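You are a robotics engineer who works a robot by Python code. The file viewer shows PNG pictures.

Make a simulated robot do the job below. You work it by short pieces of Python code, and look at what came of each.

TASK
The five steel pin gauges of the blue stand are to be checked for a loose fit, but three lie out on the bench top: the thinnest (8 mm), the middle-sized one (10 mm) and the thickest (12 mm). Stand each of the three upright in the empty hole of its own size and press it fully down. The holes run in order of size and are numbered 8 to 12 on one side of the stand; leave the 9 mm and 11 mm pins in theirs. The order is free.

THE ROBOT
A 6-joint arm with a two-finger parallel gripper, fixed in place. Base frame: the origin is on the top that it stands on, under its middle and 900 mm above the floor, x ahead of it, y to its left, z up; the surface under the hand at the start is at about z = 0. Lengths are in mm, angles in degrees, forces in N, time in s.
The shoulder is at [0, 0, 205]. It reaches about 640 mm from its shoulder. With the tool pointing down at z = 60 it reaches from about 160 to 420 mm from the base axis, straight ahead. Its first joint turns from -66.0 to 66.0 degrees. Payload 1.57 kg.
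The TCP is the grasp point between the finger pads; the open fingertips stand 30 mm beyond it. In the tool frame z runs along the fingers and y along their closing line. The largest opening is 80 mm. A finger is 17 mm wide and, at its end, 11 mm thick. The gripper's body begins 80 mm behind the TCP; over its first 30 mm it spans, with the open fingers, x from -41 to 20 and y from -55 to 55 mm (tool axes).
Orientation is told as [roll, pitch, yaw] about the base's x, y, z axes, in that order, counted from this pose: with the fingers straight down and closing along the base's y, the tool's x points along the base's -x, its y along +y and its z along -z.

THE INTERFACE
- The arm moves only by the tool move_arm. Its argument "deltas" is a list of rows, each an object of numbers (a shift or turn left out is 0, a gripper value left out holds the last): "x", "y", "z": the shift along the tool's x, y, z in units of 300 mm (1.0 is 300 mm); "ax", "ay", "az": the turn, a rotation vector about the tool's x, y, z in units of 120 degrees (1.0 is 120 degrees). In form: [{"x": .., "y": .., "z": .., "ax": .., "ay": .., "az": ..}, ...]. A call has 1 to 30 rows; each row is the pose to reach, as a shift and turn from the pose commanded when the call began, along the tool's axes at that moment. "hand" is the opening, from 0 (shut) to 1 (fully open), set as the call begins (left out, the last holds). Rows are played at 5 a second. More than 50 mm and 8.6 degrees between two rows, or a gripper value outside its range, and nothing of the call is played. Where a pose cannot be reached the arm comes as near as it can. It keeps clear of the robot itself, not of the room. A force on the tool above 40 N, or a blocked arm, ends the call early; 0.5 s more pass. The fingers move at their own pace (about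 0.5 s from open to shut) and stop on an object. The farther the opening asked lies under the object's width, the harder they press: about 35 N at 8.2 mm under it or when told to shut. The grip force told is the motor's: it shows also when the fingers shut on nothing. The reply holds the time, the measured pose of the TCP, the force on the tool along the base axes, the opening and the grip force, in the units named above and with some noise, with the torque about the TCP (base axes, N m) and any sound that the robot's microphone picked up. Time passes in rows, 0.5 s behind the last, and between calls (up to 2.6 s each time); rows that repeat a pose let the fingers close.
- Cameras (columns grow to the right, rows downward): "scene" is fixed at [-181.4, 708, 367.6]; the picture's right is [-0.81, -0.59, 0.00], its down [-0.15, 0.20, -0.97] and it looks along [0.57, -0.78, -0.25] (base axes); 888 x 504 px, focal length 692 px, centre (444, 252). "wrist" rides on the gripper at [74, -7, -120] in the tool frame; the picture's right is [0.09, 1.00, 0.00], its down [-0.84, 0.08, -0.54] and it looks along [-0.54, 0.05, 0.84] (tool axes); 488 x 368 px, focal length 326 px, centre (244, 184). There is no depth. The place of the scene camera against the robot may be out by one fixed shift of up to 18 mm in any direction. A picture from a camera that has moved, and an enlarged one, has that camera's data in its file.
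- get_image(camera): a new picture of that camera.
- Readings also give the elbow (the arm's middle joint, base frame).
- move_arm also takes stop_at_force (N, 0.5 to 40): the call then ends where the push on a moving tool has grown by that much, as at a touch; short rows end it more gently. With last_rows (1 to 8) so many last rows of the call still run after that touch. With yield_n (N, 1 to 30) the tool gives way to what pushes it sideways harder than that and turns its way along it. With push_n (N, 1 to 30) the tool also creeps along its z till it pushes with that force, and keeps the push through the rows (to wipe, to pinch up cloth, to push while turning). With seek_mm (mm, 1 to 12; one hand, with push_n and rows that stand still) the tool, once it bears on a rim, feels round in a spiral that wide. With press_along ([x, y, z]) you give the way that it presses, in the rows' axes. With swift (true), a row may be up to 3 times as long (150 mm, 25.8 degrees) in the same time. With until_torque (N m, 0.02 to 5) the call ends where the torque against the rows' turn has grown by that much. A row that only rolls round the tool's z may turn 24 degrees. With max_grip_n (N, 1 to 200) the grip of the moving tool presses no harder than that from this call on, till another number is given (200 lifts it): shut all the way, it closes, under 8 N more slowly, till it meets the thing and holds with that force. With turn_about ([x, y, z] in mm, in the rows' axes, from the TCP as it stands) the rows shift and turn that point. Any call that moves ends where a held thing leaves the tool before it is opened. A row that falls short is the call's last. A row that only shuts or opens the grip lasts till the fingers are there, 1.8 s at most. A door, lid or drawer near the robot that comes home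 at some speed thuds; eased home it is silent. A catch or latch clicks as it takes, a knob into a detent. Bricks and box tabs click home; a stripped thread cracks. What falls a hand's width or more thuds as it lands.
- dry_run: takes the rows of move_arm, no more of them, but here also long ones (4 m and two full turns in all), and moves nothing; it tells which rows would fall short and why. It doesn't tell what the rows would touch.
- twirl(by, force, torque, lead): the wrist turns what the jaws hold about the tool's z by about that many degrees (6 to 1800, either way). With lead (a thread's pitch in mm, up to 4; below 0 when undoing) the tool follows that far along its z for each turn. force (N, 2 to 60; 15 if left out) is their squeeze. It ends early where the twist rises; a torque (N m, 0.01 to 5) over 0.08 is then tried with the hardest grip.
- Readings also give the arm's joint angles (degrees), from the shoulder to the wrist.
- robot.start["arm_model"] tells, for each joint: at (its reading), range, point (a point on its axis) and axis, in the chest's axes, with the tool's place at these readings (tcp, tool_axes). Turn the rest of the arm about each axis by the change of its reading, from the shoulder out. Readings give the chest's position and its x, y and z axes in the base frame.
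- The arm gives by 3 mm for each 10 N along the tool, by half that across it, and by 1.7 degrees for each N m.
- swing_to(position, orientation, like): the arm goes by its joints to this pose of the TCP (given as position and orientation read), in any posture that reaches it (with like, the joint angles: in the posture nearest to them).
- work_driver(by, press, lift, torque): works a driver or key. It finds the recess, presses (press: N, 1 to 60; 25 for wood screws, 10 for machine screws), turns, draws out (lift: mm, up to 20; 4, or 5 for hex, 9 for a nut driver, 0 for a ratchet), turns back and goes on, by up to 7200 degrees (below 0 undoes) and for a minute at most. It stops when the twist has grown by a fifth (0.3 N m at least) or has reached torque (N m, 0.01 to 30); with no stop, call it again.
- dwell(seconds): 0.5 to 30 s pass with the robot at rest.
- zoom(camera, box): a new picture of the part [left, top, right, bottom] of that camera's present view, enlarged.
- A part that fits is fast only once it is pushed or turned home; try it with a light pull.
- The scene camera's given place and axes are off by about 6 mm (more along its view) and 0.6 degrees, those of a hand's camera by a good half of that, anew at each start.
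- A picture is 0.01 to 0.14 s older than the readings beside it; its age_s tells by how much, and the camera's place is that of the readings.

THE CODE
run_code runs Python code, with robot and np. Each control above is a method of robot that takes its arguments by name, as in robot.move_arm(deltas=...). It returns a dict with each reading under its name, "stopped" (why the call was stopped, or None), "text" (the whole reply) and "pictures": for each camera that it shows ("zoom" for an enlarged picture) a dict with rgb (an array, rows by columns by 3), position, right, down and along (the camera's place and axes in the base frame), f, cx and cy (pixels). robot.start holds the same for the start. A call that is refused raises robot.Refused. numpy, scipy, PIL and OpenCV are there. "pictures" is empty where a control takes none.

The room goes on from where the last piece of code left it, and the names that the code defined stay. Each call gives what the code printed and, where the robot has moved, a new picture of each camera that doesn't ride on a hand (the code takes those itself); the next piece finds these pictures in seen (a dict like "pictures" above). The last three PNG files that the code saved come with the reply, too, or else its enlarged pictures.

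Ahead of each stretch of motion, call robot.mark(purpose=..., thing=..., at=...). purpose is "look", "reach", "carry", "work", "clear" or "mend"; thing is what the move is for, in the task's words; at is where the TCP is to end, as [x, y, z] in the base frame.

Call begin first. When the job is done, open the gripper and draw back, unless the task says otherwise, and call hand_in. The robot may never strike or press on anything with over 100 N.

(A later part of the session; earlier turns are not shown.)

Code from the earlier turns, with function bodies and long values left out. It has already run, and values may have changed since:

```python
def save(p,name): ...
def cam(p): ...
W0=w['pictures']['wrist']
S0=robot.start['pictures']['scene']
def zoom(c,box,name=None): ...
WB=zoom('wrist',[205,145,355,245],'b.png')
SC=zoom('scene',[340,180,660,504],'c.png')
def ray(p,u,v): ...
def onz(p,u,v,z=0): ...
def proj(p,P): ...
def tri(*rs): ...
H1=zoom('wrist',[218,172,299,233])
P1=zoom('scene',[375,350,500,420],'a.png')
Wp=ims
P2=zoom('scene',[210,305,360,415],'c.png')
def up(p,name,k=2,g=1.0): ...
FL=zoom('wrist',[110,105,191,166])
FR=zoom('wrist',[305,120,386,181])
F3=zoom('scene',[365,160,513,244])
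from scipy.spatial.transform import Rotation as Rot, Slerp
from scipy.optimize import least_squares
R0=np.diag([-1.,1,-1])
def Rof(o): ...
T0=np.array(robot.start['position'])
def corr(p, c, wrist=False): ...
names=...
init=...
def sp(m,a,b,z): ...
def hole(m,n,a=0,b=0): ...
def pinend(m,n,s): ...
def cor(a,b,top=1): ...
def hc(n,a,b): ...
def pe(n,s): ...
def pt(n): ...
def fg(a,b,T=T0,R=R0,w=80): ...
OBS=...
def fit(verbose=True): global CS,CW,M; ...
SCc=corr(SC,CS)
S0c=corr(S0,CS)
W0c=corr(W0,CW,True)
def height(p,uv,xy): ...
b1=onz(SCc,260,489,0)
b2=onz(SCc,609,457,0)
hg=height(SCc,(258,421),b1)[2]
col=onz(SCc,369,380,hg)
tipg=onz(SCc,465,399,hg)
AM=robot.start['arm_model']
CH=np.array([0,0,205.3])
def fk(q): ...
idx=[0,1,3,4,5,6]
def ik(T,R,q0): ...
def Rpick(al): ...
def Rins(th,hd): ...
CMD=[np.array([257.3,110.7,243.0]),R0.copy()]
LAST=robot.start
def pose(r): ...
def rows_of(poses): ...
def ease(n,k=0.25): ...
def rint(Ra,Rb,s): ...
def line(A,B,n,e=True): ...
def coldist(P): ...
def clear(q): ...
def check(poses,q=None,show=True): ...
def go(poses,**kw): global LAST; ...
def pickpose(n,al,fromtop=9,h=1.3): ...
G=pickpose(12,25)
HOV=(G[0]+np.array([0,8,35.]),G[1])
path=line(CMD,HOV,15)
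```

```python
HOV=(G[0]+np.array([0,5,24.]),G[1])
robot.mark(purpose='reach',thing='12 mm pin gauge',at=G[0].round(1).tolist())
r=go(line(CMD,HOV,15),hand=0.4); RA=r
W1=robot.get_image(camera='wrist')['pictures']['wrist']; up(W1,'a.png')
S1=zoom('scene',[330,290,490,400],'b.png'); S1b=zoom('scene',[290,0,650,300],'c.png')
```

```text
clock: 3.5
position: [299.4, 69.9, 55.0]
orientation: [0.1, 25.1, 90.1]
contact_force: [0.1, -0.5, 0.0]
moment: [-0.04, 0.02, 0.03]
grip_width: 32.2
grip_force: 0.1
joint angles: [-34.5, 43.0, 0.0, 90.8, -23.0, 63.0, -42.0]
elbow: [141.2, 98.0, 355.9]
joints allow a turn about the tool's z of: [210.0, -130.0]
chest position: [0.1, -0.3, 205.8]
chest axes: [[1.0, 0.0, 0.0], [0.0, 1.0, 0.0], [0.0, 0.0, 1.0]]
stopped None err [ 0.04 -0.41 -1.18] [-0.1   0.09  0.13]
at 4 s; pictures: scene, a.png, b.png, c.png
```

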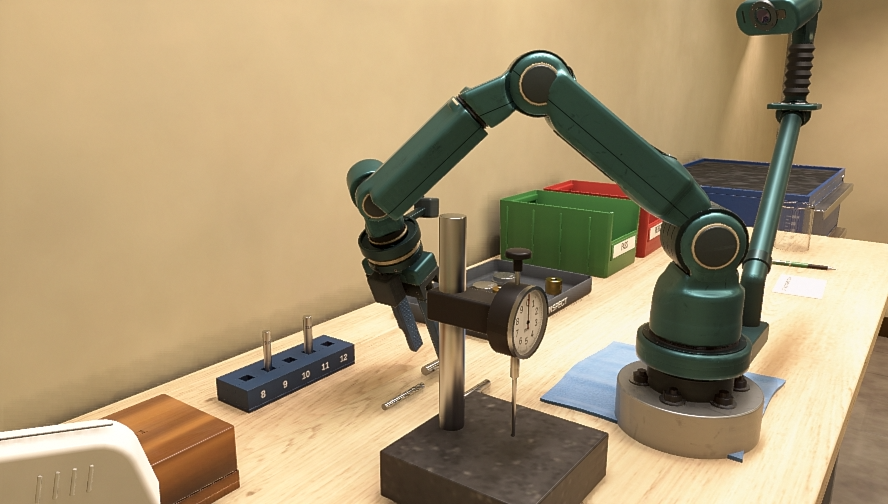

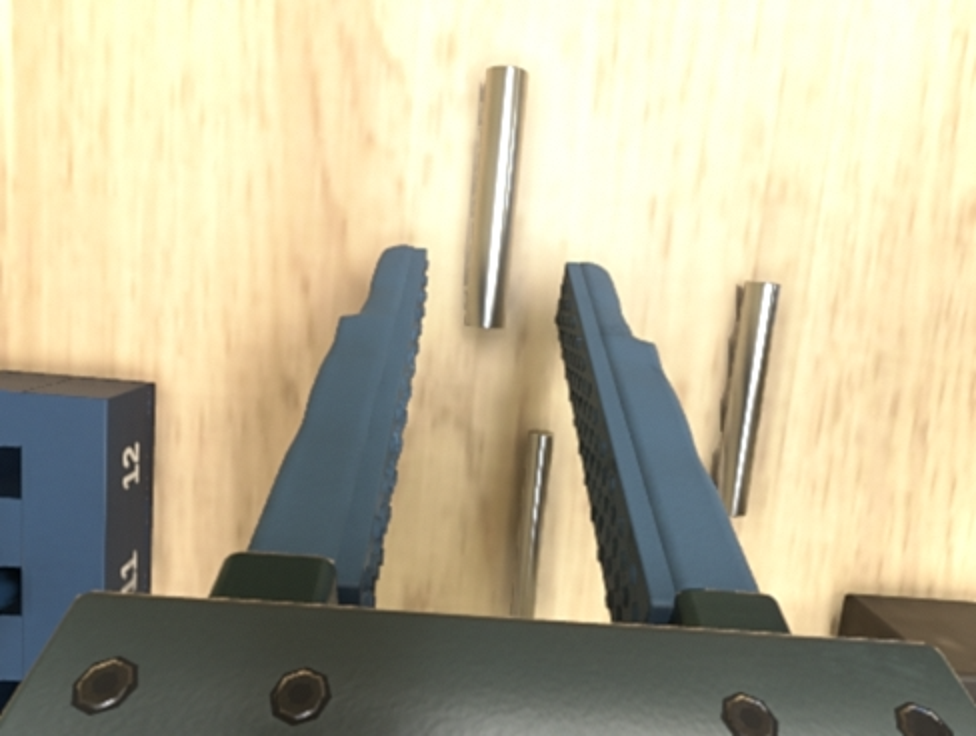

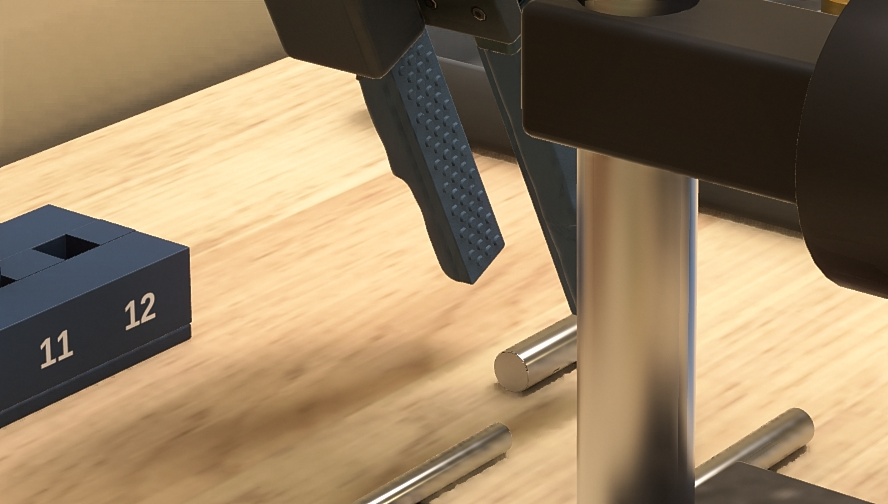

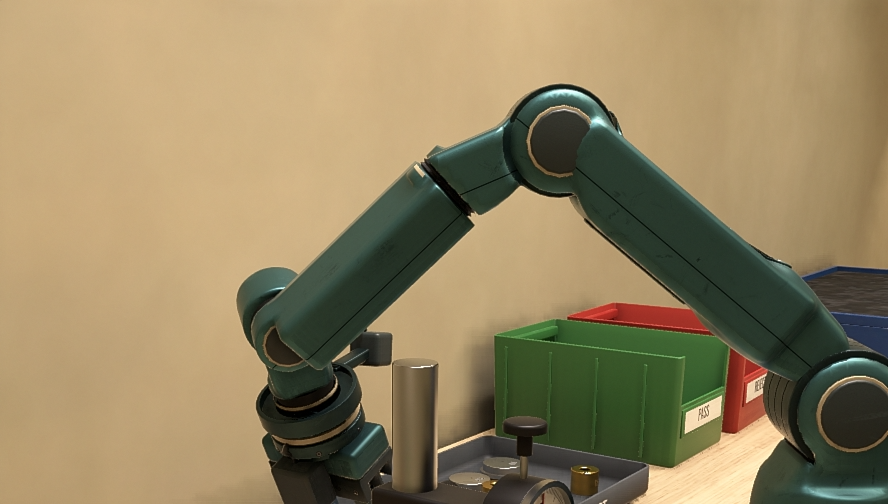

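```python
A1=zoom('wrist',[160,25,350,168]); up(A1,'a.png')
A2=zoom('wrist',[255,135,425,263]); up(A2,'b.png')
A3=zoom('wrist',[0,180,180,316]); up(A3,'c.png',2,0.6)
for nm,p,P in [('12-',A1,pinend(M,12,-1)),('12+',A1,pinend(M,12,1)),('10-',A2,pinend(M,10,-1)),('10+',A2,pinend(M,10,1)),('8-',A2,pinend(M,8,-1)),('cor',A3,cor(-1,-1)(M)),('corb',A3,cor(-1,-1,0)(M)),('h12',A3,hole(M,12,-1,-1)),('h12',A3,hole(M,12,-1,1))]:
    print(nm,2*proj(corr(p,CW,True),P))
TA,RAm=pose(RA)
for a in (1,-1): print(proj(corr(S1,CS),fg(a,-1,TA,RAm,32.2)(M)))
q=RA['joint angles']; t,_,pts=fk(q); print(t,[proj(corr(S1b,CS),p) for p in list(pts[[1,3,4,5]])+[clear(q)[1]]])
```

```text
12- [497.51  42.68]
12+ [438.27 700.19]
10- [747.37  25.27]
10+ [650.15 687.72]
8- [107.47 457.67]
cor [298.68  97.63]
corb [434.39  51.78]
h12 [ 66.89 225.27]
h12 [ 67.39 366.37]
[506.7  249.05]
[473.72 289.24]
[299.81  70.43  55.88] [array([835.75, 400.69]), array([556.7 , 140.87]), array([448.87, 186.37]), array([276.93, 311.83]), array([287.5, 340.7])]
at 4 s; pictures: a.png, b.png, c.png
```

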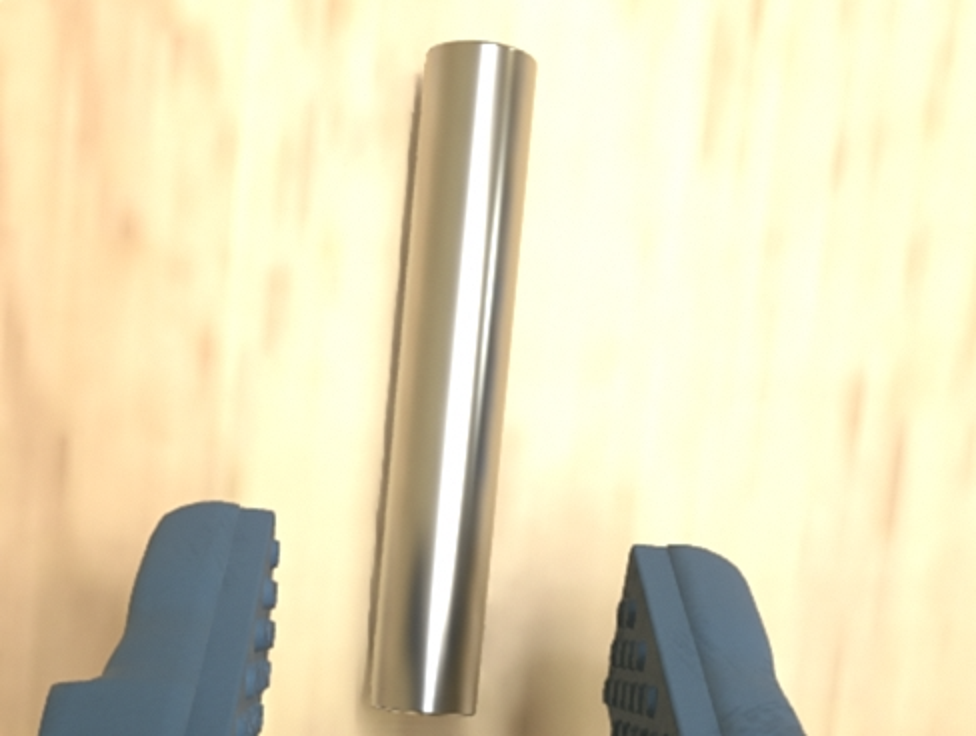

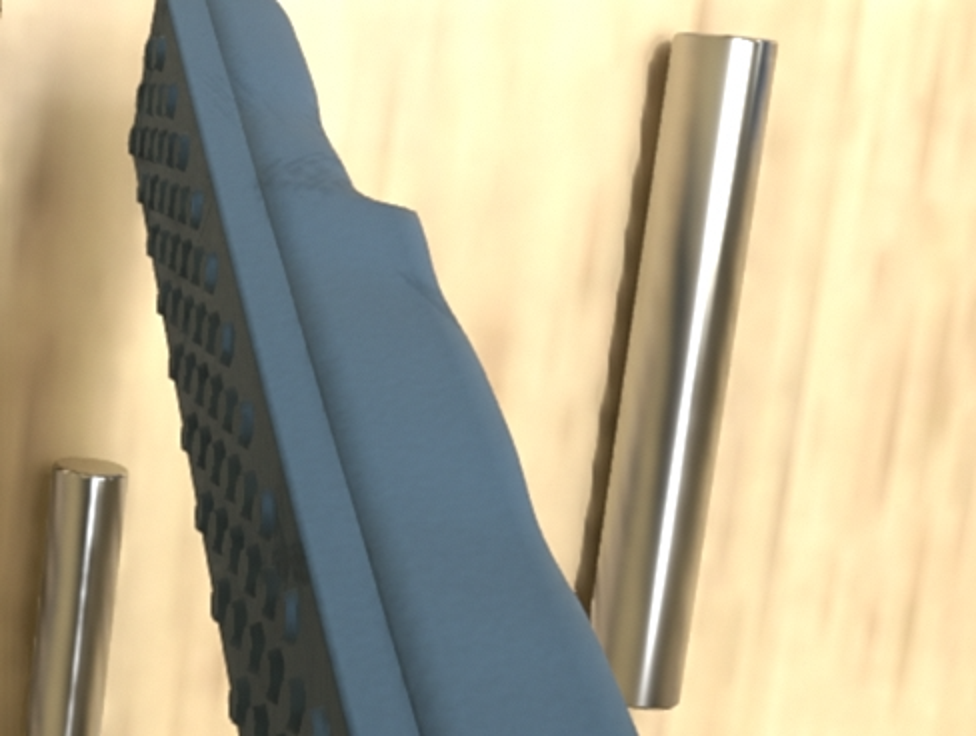

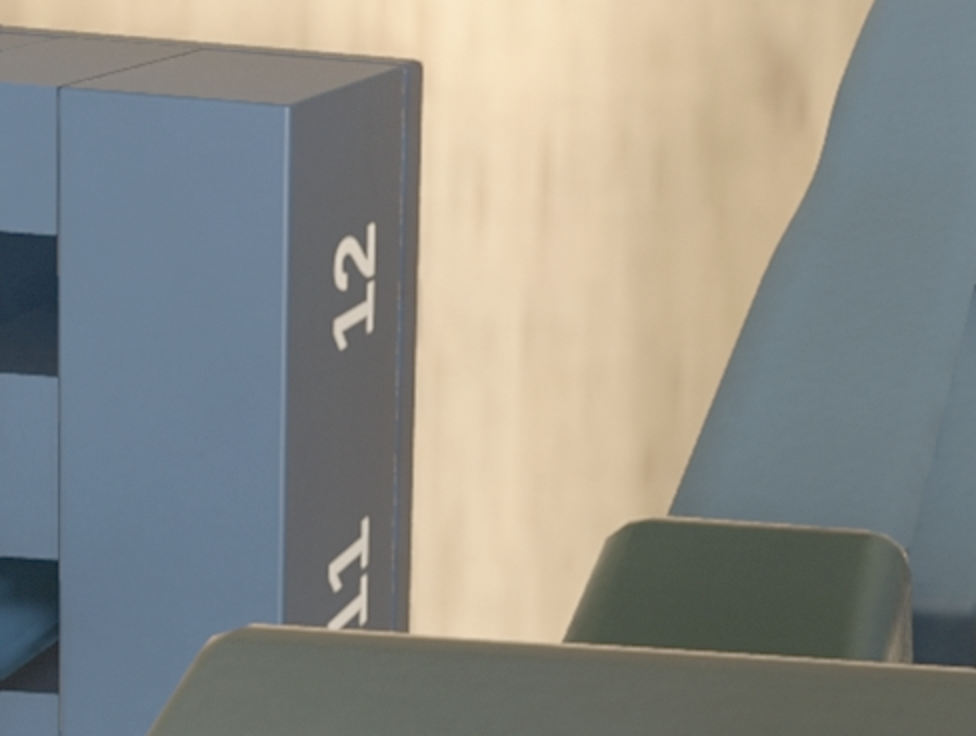

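```python
def h2(u,v): return (u/2,v/2)
OBS+=[(1,A1,h2(481,55),pe(12,-1),1.5),(1,A1,h2(423,709),pe(12,1),1.5),(1,A2,h2(725,37),pe(10,-1),1.5),(1,A2,h2(633,699),pe(10,1),3),(1,A2,h2(90,467),pe(8,-1),1.5),
(1,A3,h2(289,105),cor(-1,-1),1.5),(1,A3,h2(423,61),cor(-1,-1,0),1.5),(1,A3,h2(58,235),hc(12,-1,-1),1.5),(1,A3,h2(58,377),hc(12,-1,1),1.5),(1,A3,h2(59,560),hc(11,-1,-1),1.5),(1,A3,h2(59,693),hc(11,-1,1),1.5),
(1,A1,h2(275,510),fg(1,-1,TA,RAm,32.2),2),(1,A1,h2(633,544),fg(1,1,TA,RAm,32.2),2),
(0,S1,(506,244),fg(1,-1,TA,RAm,32.2),2),(0,S1,(472,285),fg(-1,-1,TA,RAm,32.2),2)]
fit()
for n,p,a,b in [(12,A1,(426,52),(537,60)),(10,A2,(673,35),(777,42)),(8,A2,(52,465),(128,471))]:
    c=corr(p,CW,True); o,d1=ray(c,*h2(*a)); _,d2=ray(c,*h2(*b)); print(n,np.linalg.norm(d1-d2)*np.linalg.norm(pinend(M,n,-1)-o))
G=pickpose(12,25); print(G[0])
```

```text
cs [-10.1   -4.49  -2.41  -0.2    0.05   0.18  -0.05] [2.24 2.58 1.68 0.09 0.1  0.15 0.29]
cw [-2.69  0.62  1.8  -0.22  0.18 -0.24  0.1 ] [0.3  0.37 0.67 0.07 0.08 0.14 0.22]
sx=422.97(0.47) sy=180.53(0.44) syaw=-0.13(0.17) sh=27.86(0.21) pitch=32.11(0.09) hw=27.84(0.14) hl=85.04(0.21) hh=6.87(0.04) ptop=74.97(0.38) x8=280.25(0.30) y8=135.62(0.33) a8=0.14(0.32) x10=220.08(0.29) y10=85.66(0.34) a10=0.03(0.31) x12=300.17(0.22) y12=35.20(0.25) a12=0.10(0.31) L=69.95(0.24) fw=8.05(0.13) fz=29.90(0.41) fy=40.84(0.15) z0=-1.03(0.51)
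rms 0.7238757333546034 [(0, array([-1.91,  1.99])), (1, array([-1.89,  0.77])), (2, array([-1.55,  1.36])), (65, array([ 2.42, -2.01])), (66, array([ 1.44, -2.43])), (68, array([ 2.19, -0.21]))]
12 11.863335681000096
10 9.853226500255433
8 7.922525597507759
[300.12  66.15  31.05]
at 4 s; pictures: none, as the robot has not moved
```

```python
G=(np.array([300.1,66.4,32.8]),Rpick(25))
r=go(line(CMD,G,6),stop_at_force=4)
if not r['stopped']:
    r=go([tuple(CMD)],hand=0); RG12=r
W2=robot.get_image(camera='wrist')['pictures']['wrist']; up(W2,'a.png')
S2=zoom('scene',[360,320,508,404],'b.png')
```

```text
clock: 5.2
position: [300.3, 66.7, 33.9]
orientation: [0.0, 25.0, 89.9]
contact_force: [0.0, -0.1, 0.5]
moment: [0.02, -0.01, 0.02]
grip_width: 32.2
grip_force: 0.0
joint angles: [-33.8, 46.2, 0.0, 92.7, -24.3, 58.3, -40.0]
elbow: [151.0, 99.6, 348.2]
joints allow a turn about the tool's z of: [210.0, -130.0]
chest position: [0.1, -0.3, 205.8]
chest axes: [[1.0, 0.0, 0.0], [0.0, 1.0, 0.0], [0.0, 0.0, 1.0]]
stopped None err [0.2 0.3 1.1] [-0.  -0.  -0.1]
clock: 5.8
position: [300.2, 66.7, 34.3]
orientation: [0.0, 25.0, 89.9]
contact_force: [-0.3, 0.4, 3.8]
mean force: [-0.29, 0.17, 1.05]
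moment: [-0.04, 0.02, -0.01]
grip_width: 10.5
grip_force: 35.2
joint angles: [-33.8, 46.1, 0.0, 92.7, -24.3, 58.4, -40.1]
elbow: [151.0, 99.6, 348.2]
joints allow a turn about the tool's z of: [210.0, -130.0]
chest position: [0.1, -0.3, 205.8]
chest axes: [[1.0, 0.0, 0.0], [0.0, 1.0, 0.0], [0.0, 0.0, 1.0]]
stopped None err [0.1 0.3 1.5] [-0.  -0.  -0.1]
at 6 s; pictures: scene, a.png, b.png
```

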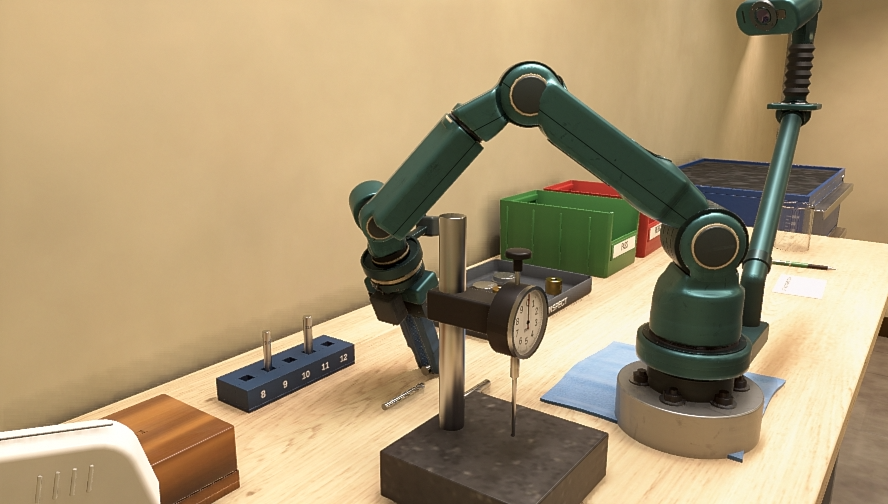

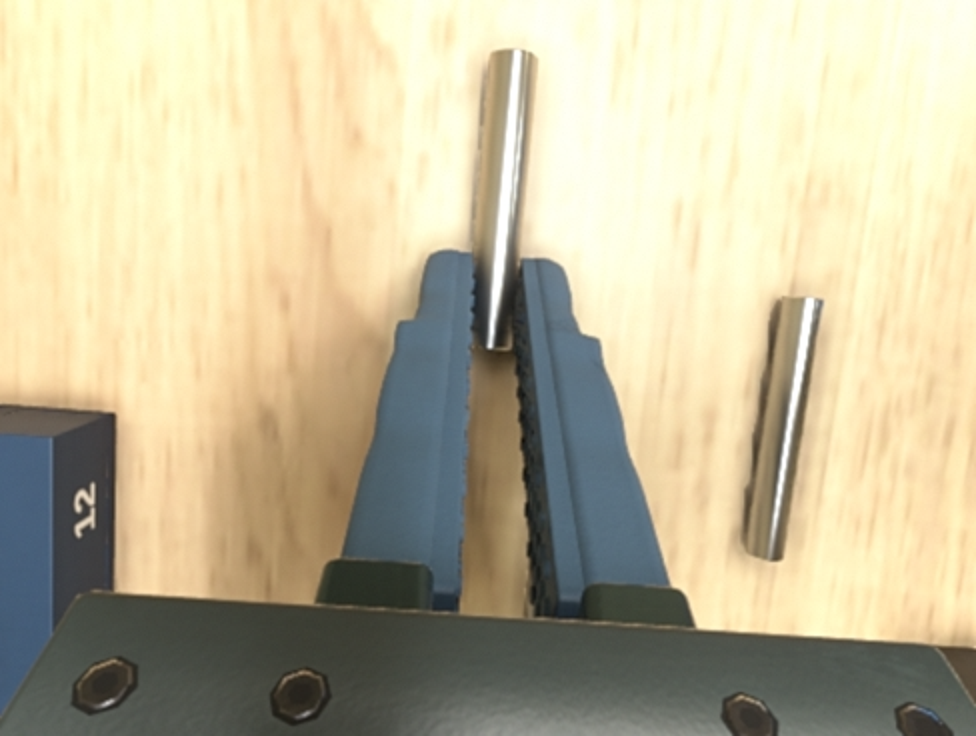

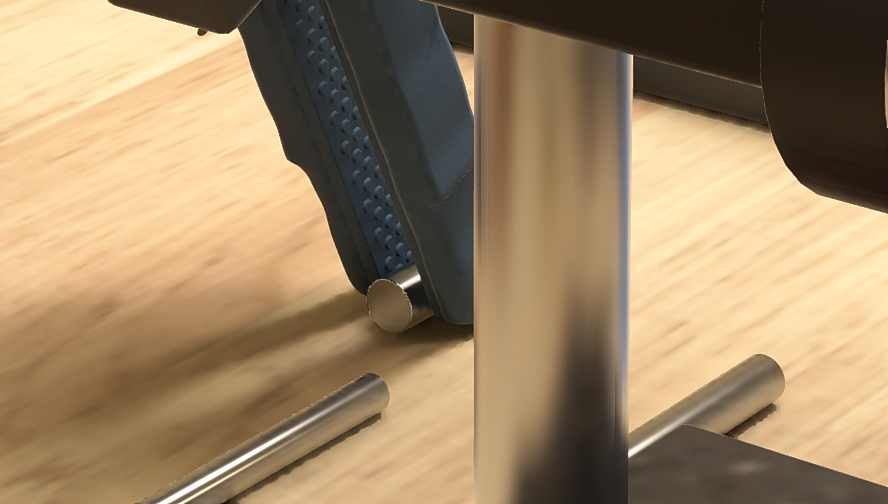

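```python
G=(np.array([300.1,66.4,30.0]),Rpick(25))
robot.mark(purpose='mend',thing='12 mm pin gauge',at=G[0].tolist())
r=go([tuple(CMD)]+line(CMD,G,2,False),hand=0.22)
S2=zoom('scene',[360,320,508,404],'b.png')
```

```text
clock: 6.8
position: [301.0, 65.7, 30.9]
orientation: [0.0, 25.0, 89.9]
contact_force: [0.0, -0.4, 3.3]
moment: [-0.01, 0.02, 0.04]
grip_width: 17.1
grip_force: 0.0
joint angles: [-33.9, 46.4, 0.0, 92.7, -24.5, 58.1, -39.8]
elbow: [151.7, 101.9, 344.3]
joints allow a turn about the tool's z of: [210.0, -130.0]
chest position: [0.1, -0.3, 205.8]
chest axes: [[1.0, 0.0, 0.0], [0.0, 1.0, 0.0], [0.0, 0.0, 1.0]]
stopped None err [ 0.9 -0.7  0.9] [-0.  -0.  -0.1]
at 7 s; pictures: scene, b.png
```

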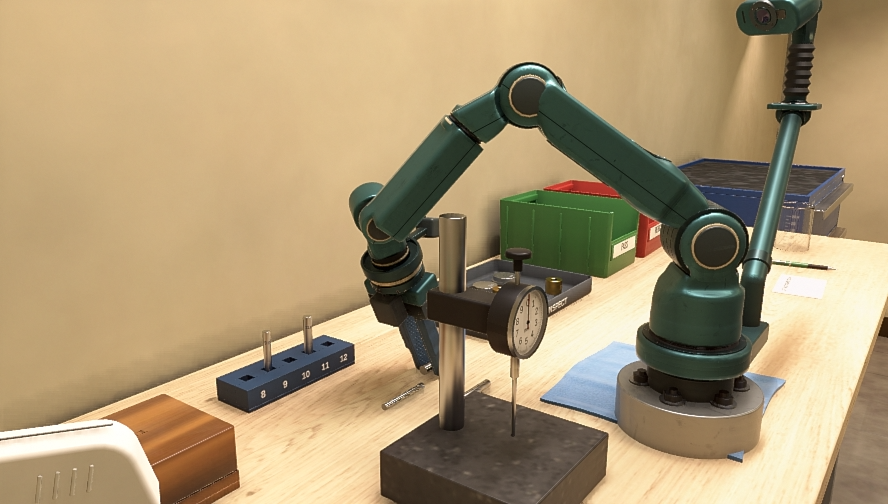

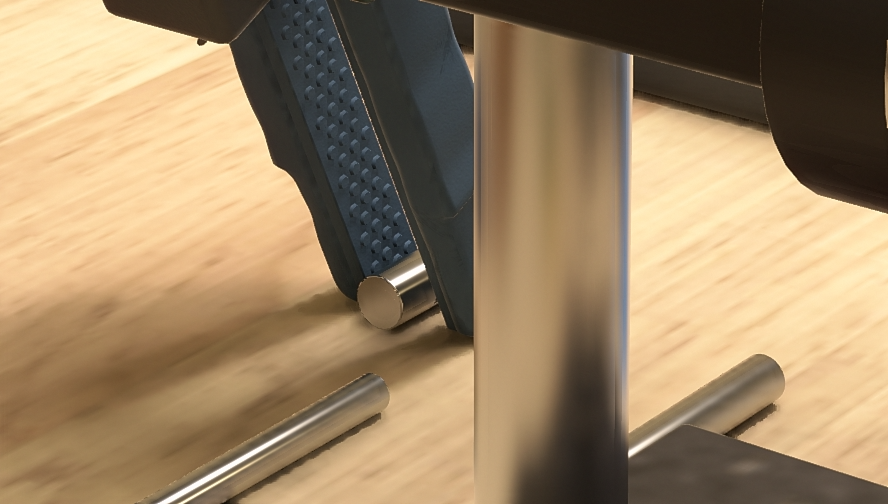

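```python
G=(np.array([300.6,66.2,31.2]),Rpick(25))
r=go([G,G],hand=0); RG12=r
W2=zoom('wrist',[140,15,360,181]); up(W2,'a.png')
S2=zoom('scene',[360,320,508,404],'b.png')
```

```text
clock: 7.3
position: [301.0, 65.7, 30.9]
orientation: [-0.1, 25.1, 89.9]
contact_force: [0.4, 0.2, 0.4]
moment: [0.01, 0.03, 0.03]
grip_width: 10.9
grip_force: 35.4
joint angles: [-33.9, 46.4, 0.0, 92.7, -24.5, 58.1, -39.7]
elbow: [151.7, 101.9, 344.3]
joints allow a turn about the tool's z of: [210.0, -130.0]
chest position: [0.1, -0.3, 205.8]
chest axes: [[1.0, 0.0, 0.0], [0.0, 1.0, 0.0], [0.0, 0.0, 1.0]]
stopped None err [ 0.4 -0.5 -0.3] [-0.1  -0.09 -0.06]
at 7 s; pictures: scene, a.png, b.png
```

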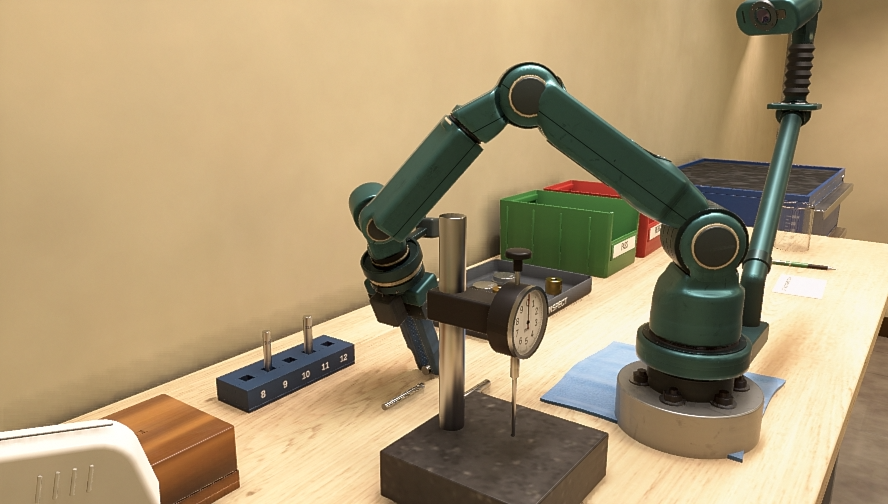

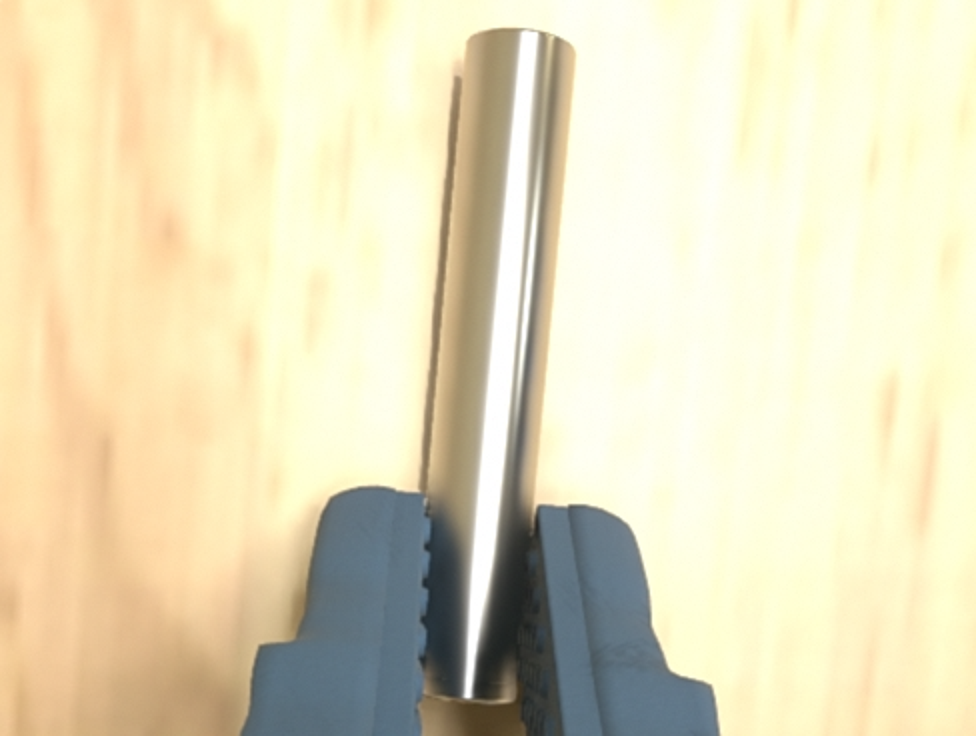

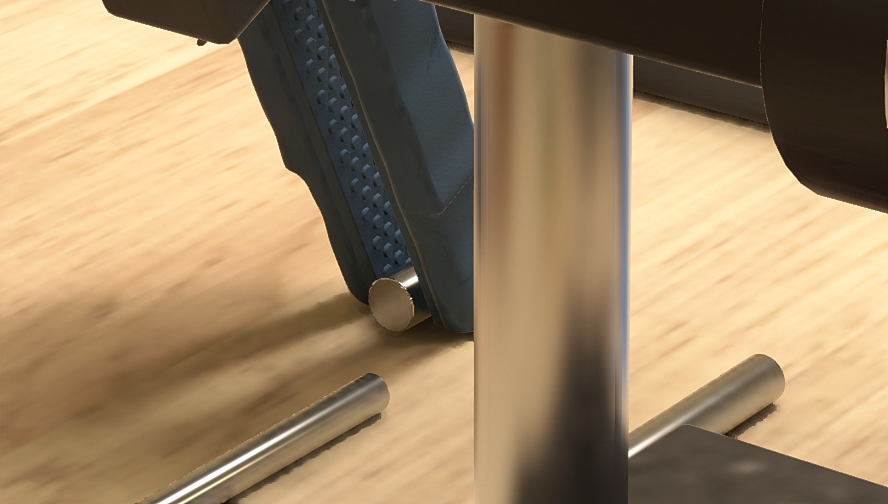

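```python
Tg,Rg=pose(RG12); c=corr(W2,CW,True)
e1=onz(c,*h2(521,43),6); e2=onz(c,*h2(469,697),6); print(e1,e2,np.linalg.norm(e1-e2))
PB=Rg.T@(np.array([301.0,0.3,6])-Tg); PD=Rg.T@np.array([0,-1.,0]); PB[1]=0; print(PB,PD)
def bez(Q,s):
    Q=[np.array(q,float) for q in Q]
    while len(Q)>1: Q=[a+(b-a)*s for a,b in zip(Q[:-1],Q[1:])]
    return Q[0]
def arc(A,B,offA,offB,qB0,step=22,ang=7.5):
    qa=ik(A[0],A[1],LAST['joint angles'])[0]; qb=ik(B[0],B[1],qB0)[0]
    Q=[qa]+[ik(A[0]+o,A[1],qa)[0] for o in offA]+[ik(B[0]+o,B[1],qb)[0] for o in offB]+[qb]
    ss=np.linspace(0,1,201); F=[fk(bez(Q,s))[:2] for s in ss]
    c=np.r_[0,np.cumsum([max(np.linalg.norm(b[0]-a[0])/step,np.degrees(Rot.from_matrix(a[1].T@b[1]).magnitude())/ang) for a,b in zip(F[:-1],F[1:])])]
    n=2
    while np.diff(np.r_[0,ease(n,0.2)]).max()*c[-1]>1: n+=1
    out=[]
    for e in ease(n,0.2):
        t,r,_=fk(bez(Q,np.interp(e*c[-1],c,ss))); out.append((t,Rot.from_matrix(r).as_matrix()))
    out[-1]=B
    return out
Ri=Rins(65,15); h=hole(M,12); h[2]=28+7; HV=(h-Ri@PB,Ri); print(HV[0])
path=arc(CMD,HV,[np.array([0,0,80.])],[np.array([0,0,60.])],[-26,43,0,128,12,-57,0]); print(len(path)); check(path)
for t,r in path: print('pin bottom',(t+r@PB).round(0),'cam',(t+r@[95,-7,-130]).round(0))
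```

```text
[301.16  -0.43   6.  ] [300.7   70.06   6.  ] 70.49009461010745
[48.66  0.   50.29] [ 0.91 -0.    0.42]
[398.67 109.83 100.36]
19
[301.  67.  37.] [-34.  45.  92. -24.  59. -40.] step 6 0.2 col [146.  90. 145. 214.]
[303.  71.  47.] [-34.  43.  92. -23.  59. -41.] step 11 2.4 col [153.  93. 146. 214.]
[307.  82.  52.] [-33.  41.  93. -20.  56. -40.] step 12 5.8 col [161.  97. 146. 212.]
[311.  96.  53.] [-33.  39.  95. -17.  51. -39.] step 14 7.2 col [168. 100. 146. 209.]
[316. 108.  52.] [-32.  37.  97. -14.  45. -37.] step 14 7.2 col [173. 102. 145. 205.]
[322. 120.  53.] [-32.  35.  99. -11.  39. -35.] step 13 7.2 col [178. 103. 145. 201.]
[328. 131.  54.] [-31.  34. 102.  -9.  32. -33.] step 12 7.2 col [182. 103. 145. 197.]
[335. 140.  56.] [-31.  33. 104.  -6.  26. -30.] step 12 7.2 col [185. 104. 145. 192.]
[343. 147.  60.] [-30.  32. 106.  -4.  19. -28.] step 11 7.2 col [188. 104. 144. 188.]
[351. 152.  65.] [-30.  31. 109.  -1.  12. -26.] step 11 7.2 col [191. 104. 145. 183.]
[360. 154.  70.] [-29.  31. 111.   1.   5. -23.] step 10 7.2 col [193. 105. 145. 179.]
[368. 154.  77.] [-29.  30. 114.   3.  -2. -21.] step 11 7.2 col [194. 105. 145. 175.]
[376. 152.  84.] [-28.  30. 116.   5.  -9. -18.] step 11 7.2 col [196. 106. 146. 172.]
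[384. 147.  91.] [-28.  30. 119.   8. -17. -16.] step 12 7.2 col [196. 107. 147. 170.]
[390. 139.  99.] [-27.  30. 121.  10. -25. -13.] step 13 7.2 col [196. 109. 149. 169.]
[396. 128. 106.] [-27.  31. 124.  12. -33. -10.] step 14 7.2 col [195. 111. 151. 168.]
[399. 118. 109.] [-26.  32. 127.  13. -41.  -7.] step 11 5.8 col [192. 112. 152. 169.]
[399. 111. 106.] [-26.  35. 129.  13. -48.  -5.] step 8 3.9 col [187. 114. 154. 169.]
[399. 110. 100.] [-26.  36. 129.  13. -51.  -4.] step 6 0.6 col [183. 114. 154. 169.]
every row is in reach
pin bottom [301.   1.  12.] cam [308.  35. 195.]
pin bottom [303.   7.  20.] cam [306.  35. 204.]
pin bottom [305.  21.  19.] cam [301.  33. 205.]
pin bottom [308.  38.  14.] cam [294.  31. 199.]
pin bottom [312.  55.   8.] cam [288.  31. 191.]
pin bottom [318.  71.   3.] cam [281.  32. 181.]
pin bottom [324.  87.  -1.] cam [275.  34. 171.]
pin bottom [332. 102.  -2.] cam [269.  37. 161.]
pin bottom [340. 114.  -2.] cam [264.  40. 151.]
pin bottom [349. 125.   0.] cam [260.  44. 142.]
pin bottom [359. 133.   4.] cam [256.  48. 133.]
pin bottom [370. 139.   9.] cam [254.  52. 125.]
pin bottom [381. 141.  15.] cam [251.  55. 117.]
pin bottom [392. 141.  22.] cam [250.  59. 110.]
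pin bottom [403. 137.  30.] cam [249.  61. 103.]
pin bottom [413. 130.  38.] cam [249.  62.  95.]
pin bottom [420. 123.  43.] cam [249.  63.  87.]
pin bottom [423. 117.  41.] cam [249.  62.  76.]
pin bottom [423. 116.  35.] cam [248.  62.  69.]
at 7 s; pictures: scene
```

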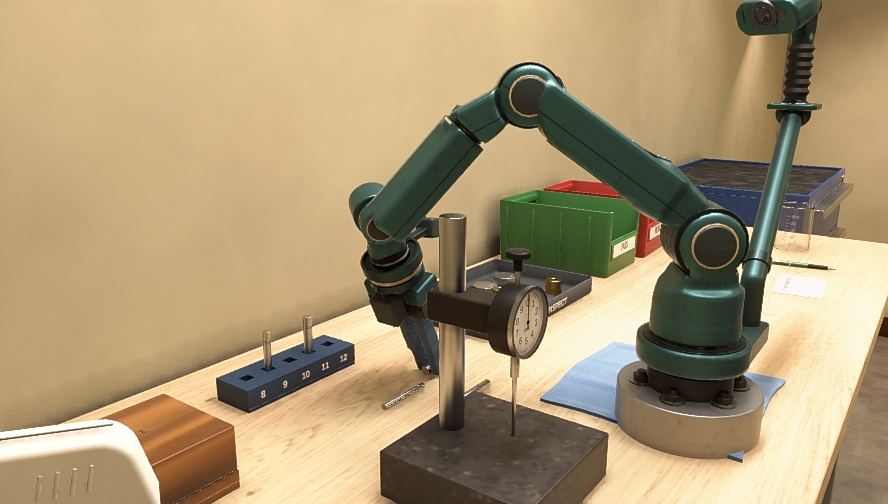

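```python
def arc(A,B,P,ctrl,qB0,step=24,ang=7.5,s0=0.06,s1=0.9):
    # point P (tool frame) follows a Bezier curve; the wrist joints blend evenly
    qa=ik(A[0],A[1],LAST['joint angles'])[0]; qb=ik(B[0],B[1],qB0)[0]
    pa=A[0]+A[1]@P; pb=B[0]+B[1]@P; Q=[pa]+ctrl(pa,pb)+[pb]
    def at(s):
        u=np.clip((s-s0)/(s1-s0),0,1); u=u*u*(3-2*u); q=qa+(qb-qa)*u; p=bez(Q,s)
        def f(x):
            q[[0,1,3]]=x; t,r,_=fk(q); return t+r@P-p
        q[[0,1,3]]=least_squares(f,q[[0,1,3]].copy()).x
        t,r,_=fk(q); return t,Rot.from_matrix(r).as_matrix()
    ss=np.linspace(0,1,81); F=[at(s) for s in ss]
    c=np.r_[0,np.cumsum([max(np.linalg.norm(b[0]-a[0])/step,np.degrees(Rot.from_matrix(a[1].T@b[1]).magnitude())/ang) for a,b in zip(F[:-1],F[1:])])]
    n=2
    while np.diff(np.r_[0,ease(n,0.2)]).max()*c[-1]>1: n+=1
    out=[at(np.interp(e*c[-1],c,ss)) for e in ease(n,0.2)]; out[-1]=B
    return out
path=arc(CMD,HV,PB,lambda a,b:[a+[0,0,75],b+[-8,-8,50]],[-26,43,0,128,12,-57,0]); print(len(path)); check(path)
for t,r in path: print('pin bottom',(t+r@PB).round(0),'tip',(t+r@[0,0,30]).round(0),'cam',(t+r@[95,-7,-130]).round(0))
```

```text
20
[301.  66.  38.] [-34.  45.  94. -25.  58. -40.] step 6 0.7 col [148.  89. 143. 214.]
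[302.  68.  50.] [-34.  42.  95. -24.  58. -40.] step 12 1.9 col [157.  91. 141. 213.]
[306.  69.  65.] [-33.  37.  98. -24.  55. -39.] step 16 5.4 col [173.  98. 143. 216.]
[312.  71.  78.] [-31.  32. 101. -22.  51. -38.] step 15 7.3 col [188. 108. 149. 220.]
[317.  72.  89.] [-29.  28. 104. -20.  46. -36.] step 12 7.3 col [200. 117. 156. 224.]
[322.  73.  98.] [-27.  24. 107. -19.  41. -34.] step 11 7.3 col [210. 125. 163. 228.]
[327.  73. 106.] [-25.  21. 110. -17.  35. -32.] step 10 7.3 col [218. 132. 170. 231.]
[332.  73. 114.] [-24.  18. 113. -15.  30. -31.] step 9 7.3 col [224. 139. 175. 232.]
[336.  73. 120.] [-22.  15. 116. -13.  24. -28.] step 8 7.3 col [229. 144. 180. 233.]
[341.  74. 125.] [-21.  14. 119. -10.  17. -26.] step 7 7.3 col [233. 148. 183. 232.]
[345.  74. 130.] [-19.  12. 123.  -8.  10. -24.] step 6 7.3 col [235. 151. 186. 230.]
[350.  74. 133.] [-19.  12. 126.  -6.   3. -22.] step 6 7.3 col [236. 151. 187. 226.]
[355.  76. 135.] [-18.  12. 129.  -3.  -5. -19.] step 5 7.3 col [236. 150. 186. 220.]
[360.  77. 137.] [-18.  13. 131.  -0. -13. -16.] step 5 7.3 col [235. 147. 185. 213.]
[365.  80. 136.] [-19.  15. 134.   3. -22. -13.] step 6 7.3 col [231. 142. 181. 203.]
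[372.  85. 134.] [-21.  19. 135.   7. -32. -10.] step 9 7.3 col [224. 135. 175. 192.]
[381.  93. 127.] [-24.  25. 135.  11. -44.  -6.] step 14 7.3 col [210. 125. 166. 178.]
[391. 103. 116.] [-26.  32. 133.  13. -50.  -4.] step 18 3.6 col [194. 117. 157. 170.]
[397. 108. 106.] [-26.  35. 130.  13. -51.  -4.] step 12 0.4 col [186. 114. 155. 169.]
[399. 110. 100.] [-26.  36. 129.  13. -51.  -4.] step 6 0.4 col [183. 114. 154. 169.]
every row is in reach
pin bottom [301.   1.  12.] tip [301.  54.  10.] cam [306.  34. 195.]
pin bottom [303.   3.  23.] tip [303.  56.  22.] cam [303.  32. 207.]
pin bottom [307.   7.  34.] tip [308.  59.  37.] cam [297.  24. 219.]
pin bottom [312.  11.  42.] tip [316.  63.  49.] cam [288.  13. 226.]
pin bottom [316.  16.  47.] tip [323.  67.  60.] cam [280.   2. 229.]
pin bottom [321.  20.  52.] tip [329.  69.  69.] cam [271.  -6. 229.]
pin bottom [326.  25.  55.] tip [336.  72.  78.] cam [263. -14. 226.]
pin bottom [332.  30.  59.] tip [343.  74.  86.] cam [254. -19. 221.]
pin bottom [337.  35.  61.] tip [349.  76.  93.] cam [247. -22. 214.]
pin bottom [343.  41.  64.] tip [355.  77.  99.] cam [239. -23. 205.]
pin bottom [349.  46.  66.] tip [362.  79. 105.] cam [233. -22. 194.]
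pin bottom [356.  53.  67.] tip [368.  80. 110.] cam [228. -19. 182.]
pin bottom [363.  59.  68.] tip [374.  82. 114.] cam [224. -12. 170.]
pin bottom [371.  67.  68.] tip [381.  85. 117.] cam [222.  -4. 155.]
pin bottom [379.  75.  68.] tip [388.  88. 118.] cam [221.   8. 140.]
pin bottom [390.  85.  66.] tip [396.  92. 118.] cam [224.  22. 123.]
pin bottom [403.  98.  61.] tip [407. 100. 113.] cam [231.  42. 101.]
pin bottom [416. 110.  50.] tip [417. 110. 103.] cam [240.  56.  82.]
pin bottom [421. 115.  41.] tip [423. 115.  94.] cam [246.  61.  74.]
pin bottom [423. 116.  35.] tip [425. 117.  88.] cam [248.  62.  69.]
at 7 s; pictures: scene
```

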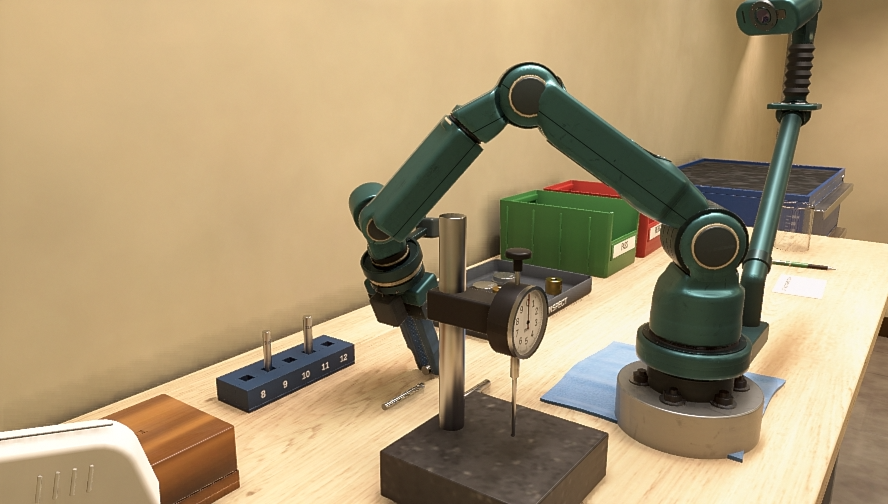

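```python
robot.mark(purpose='carry',thing='12 mm pin gauge',at=(HV[0]-[0,0,30]).round(1).tolist())
r=go(path); RH=r
W3=robot.get_image(camera='wrist')['pictures']['wrist']; up(W3,'a.png')
W3z=zoom('wrist',[140,15,360,181]); up(W3z,'b.png')
S3=zoom('scene',[250,270,420,366],'c.png')
```

```text
clock: 9.7
position: [330.5, 72.4, 113.0]
orientation: [-18.9, -8.6, 67.9]
contact_force: [0.2, -0.7, -1.4]
moment: [0.04, -0.02, 0.02]
grip_width: 0.0
grip_force: 25.7
joint angles: [-24.0, 18.1, 0.0, 112.8, -15.6, 30.6, -30.2]
elbow: [85.1, 36.2, 411.1]
joints allow a turn about the tool's z of: [200.0, -140.0]
chest position: [0.1, -0.3, 205.8]
chest axes: [[1.0, 0.0, 0.0], [0.0, 1.0, 0.0], [0.0, 0.0, 1.0]]
stopped in row 8: the held thing left the tool; the commanded pose is now the measured one
stopped stopped in row 8: the held thing left the tool; the commanded pose is now the measured one err [-68.17 -37.43  12.64] [-49.63  31.98  36.47]
at 10 s; pictures: scene, a.png, b.png, c.png
```

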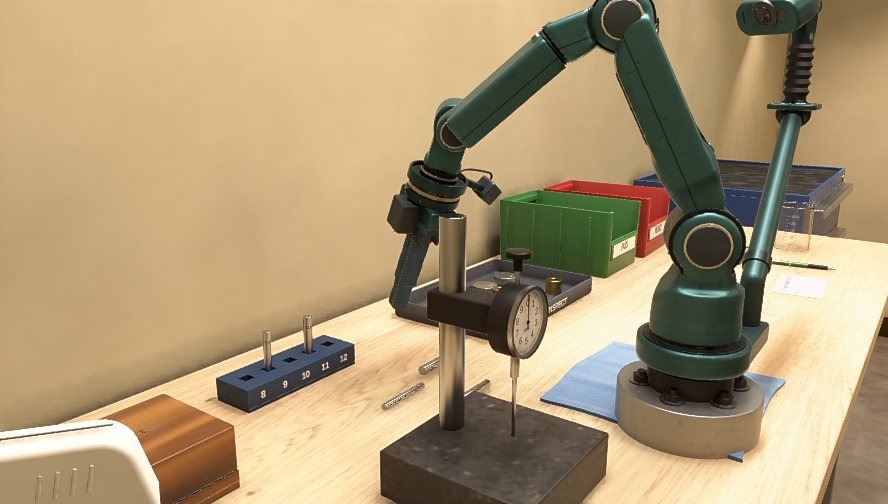

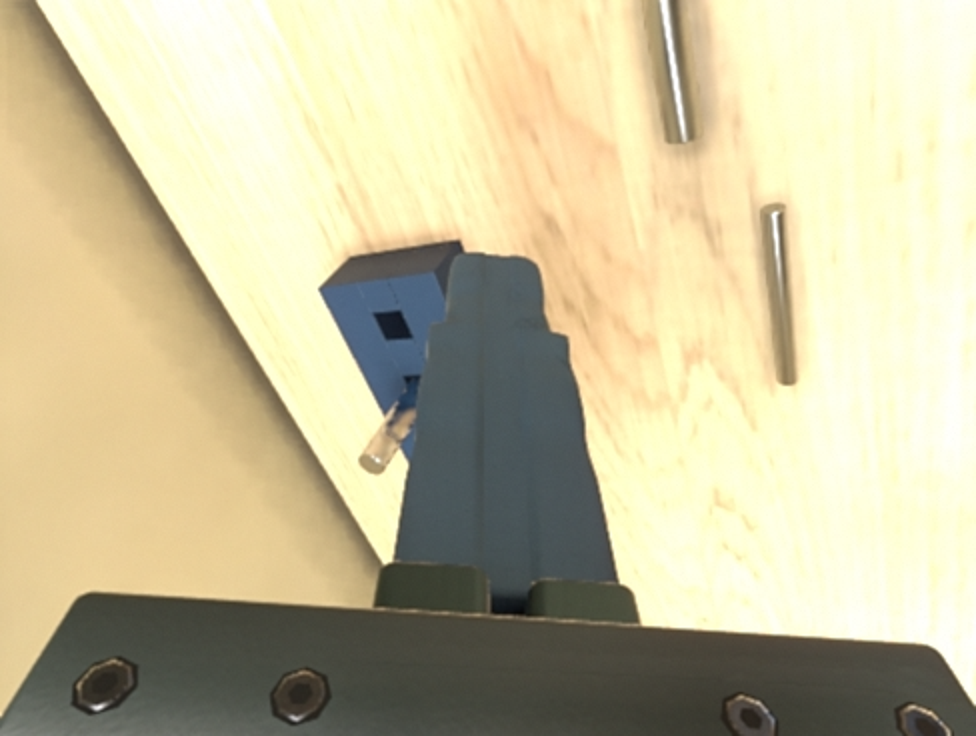

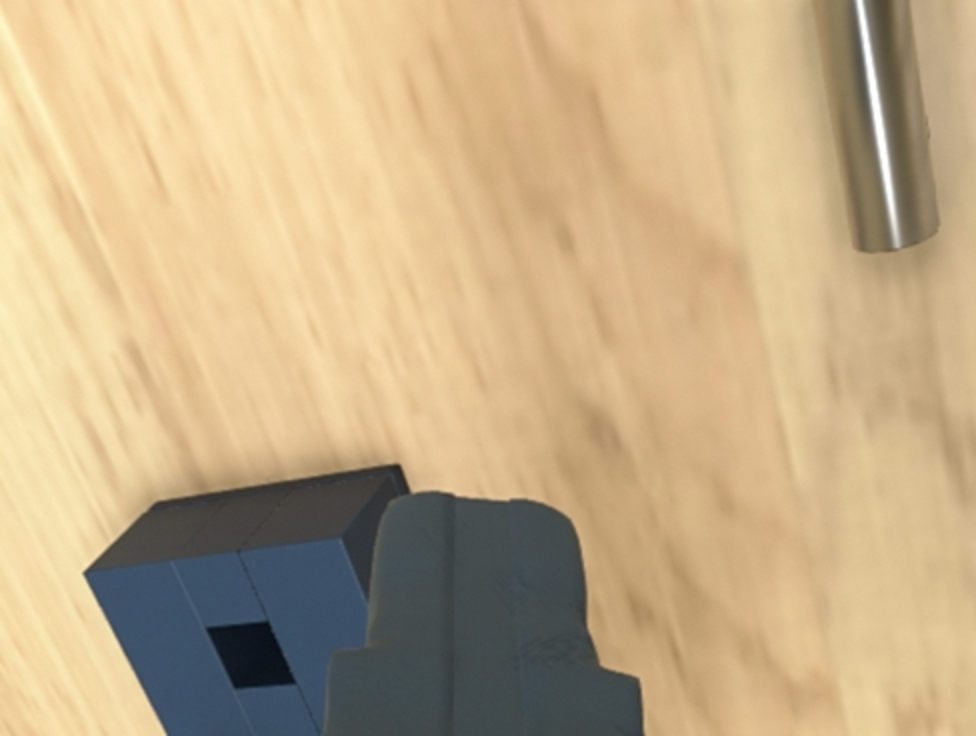

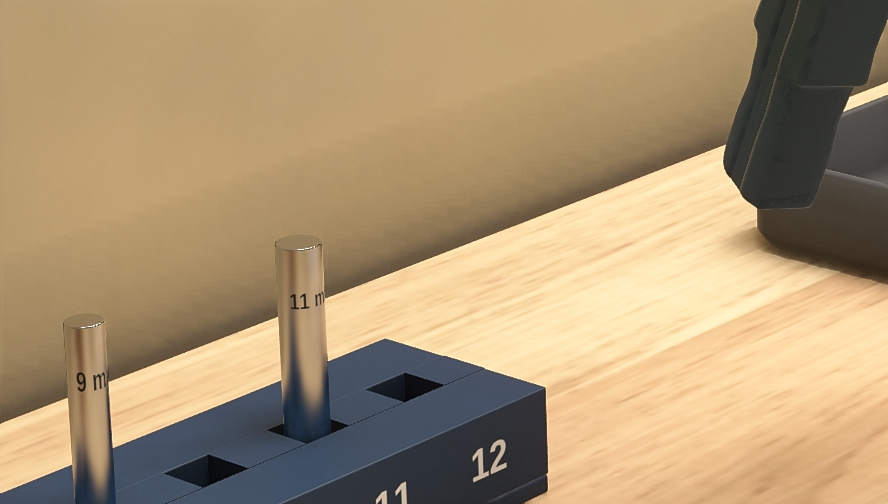

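```python
S4=zoom('scene',[360,320,508,404],'b.png')
W4=zoom('wrist',[270,0,420,113]); up(W4,'a.png')
c=corr(W4,CW,True); print([2*proj(c,[301,y,6]) for y in (70,50,30,10)])
S5=zoom('scene',[345,215,505,330]); up(S5,'c.png',1,0.55)
```

```text
[array([480.89, 417.24]), array([447.6 , 197.69]), array([410.43, -47.47]), array([ 368.64, -323.  ])]
at 10 s; pictures: b.png, a.png, c.png
```

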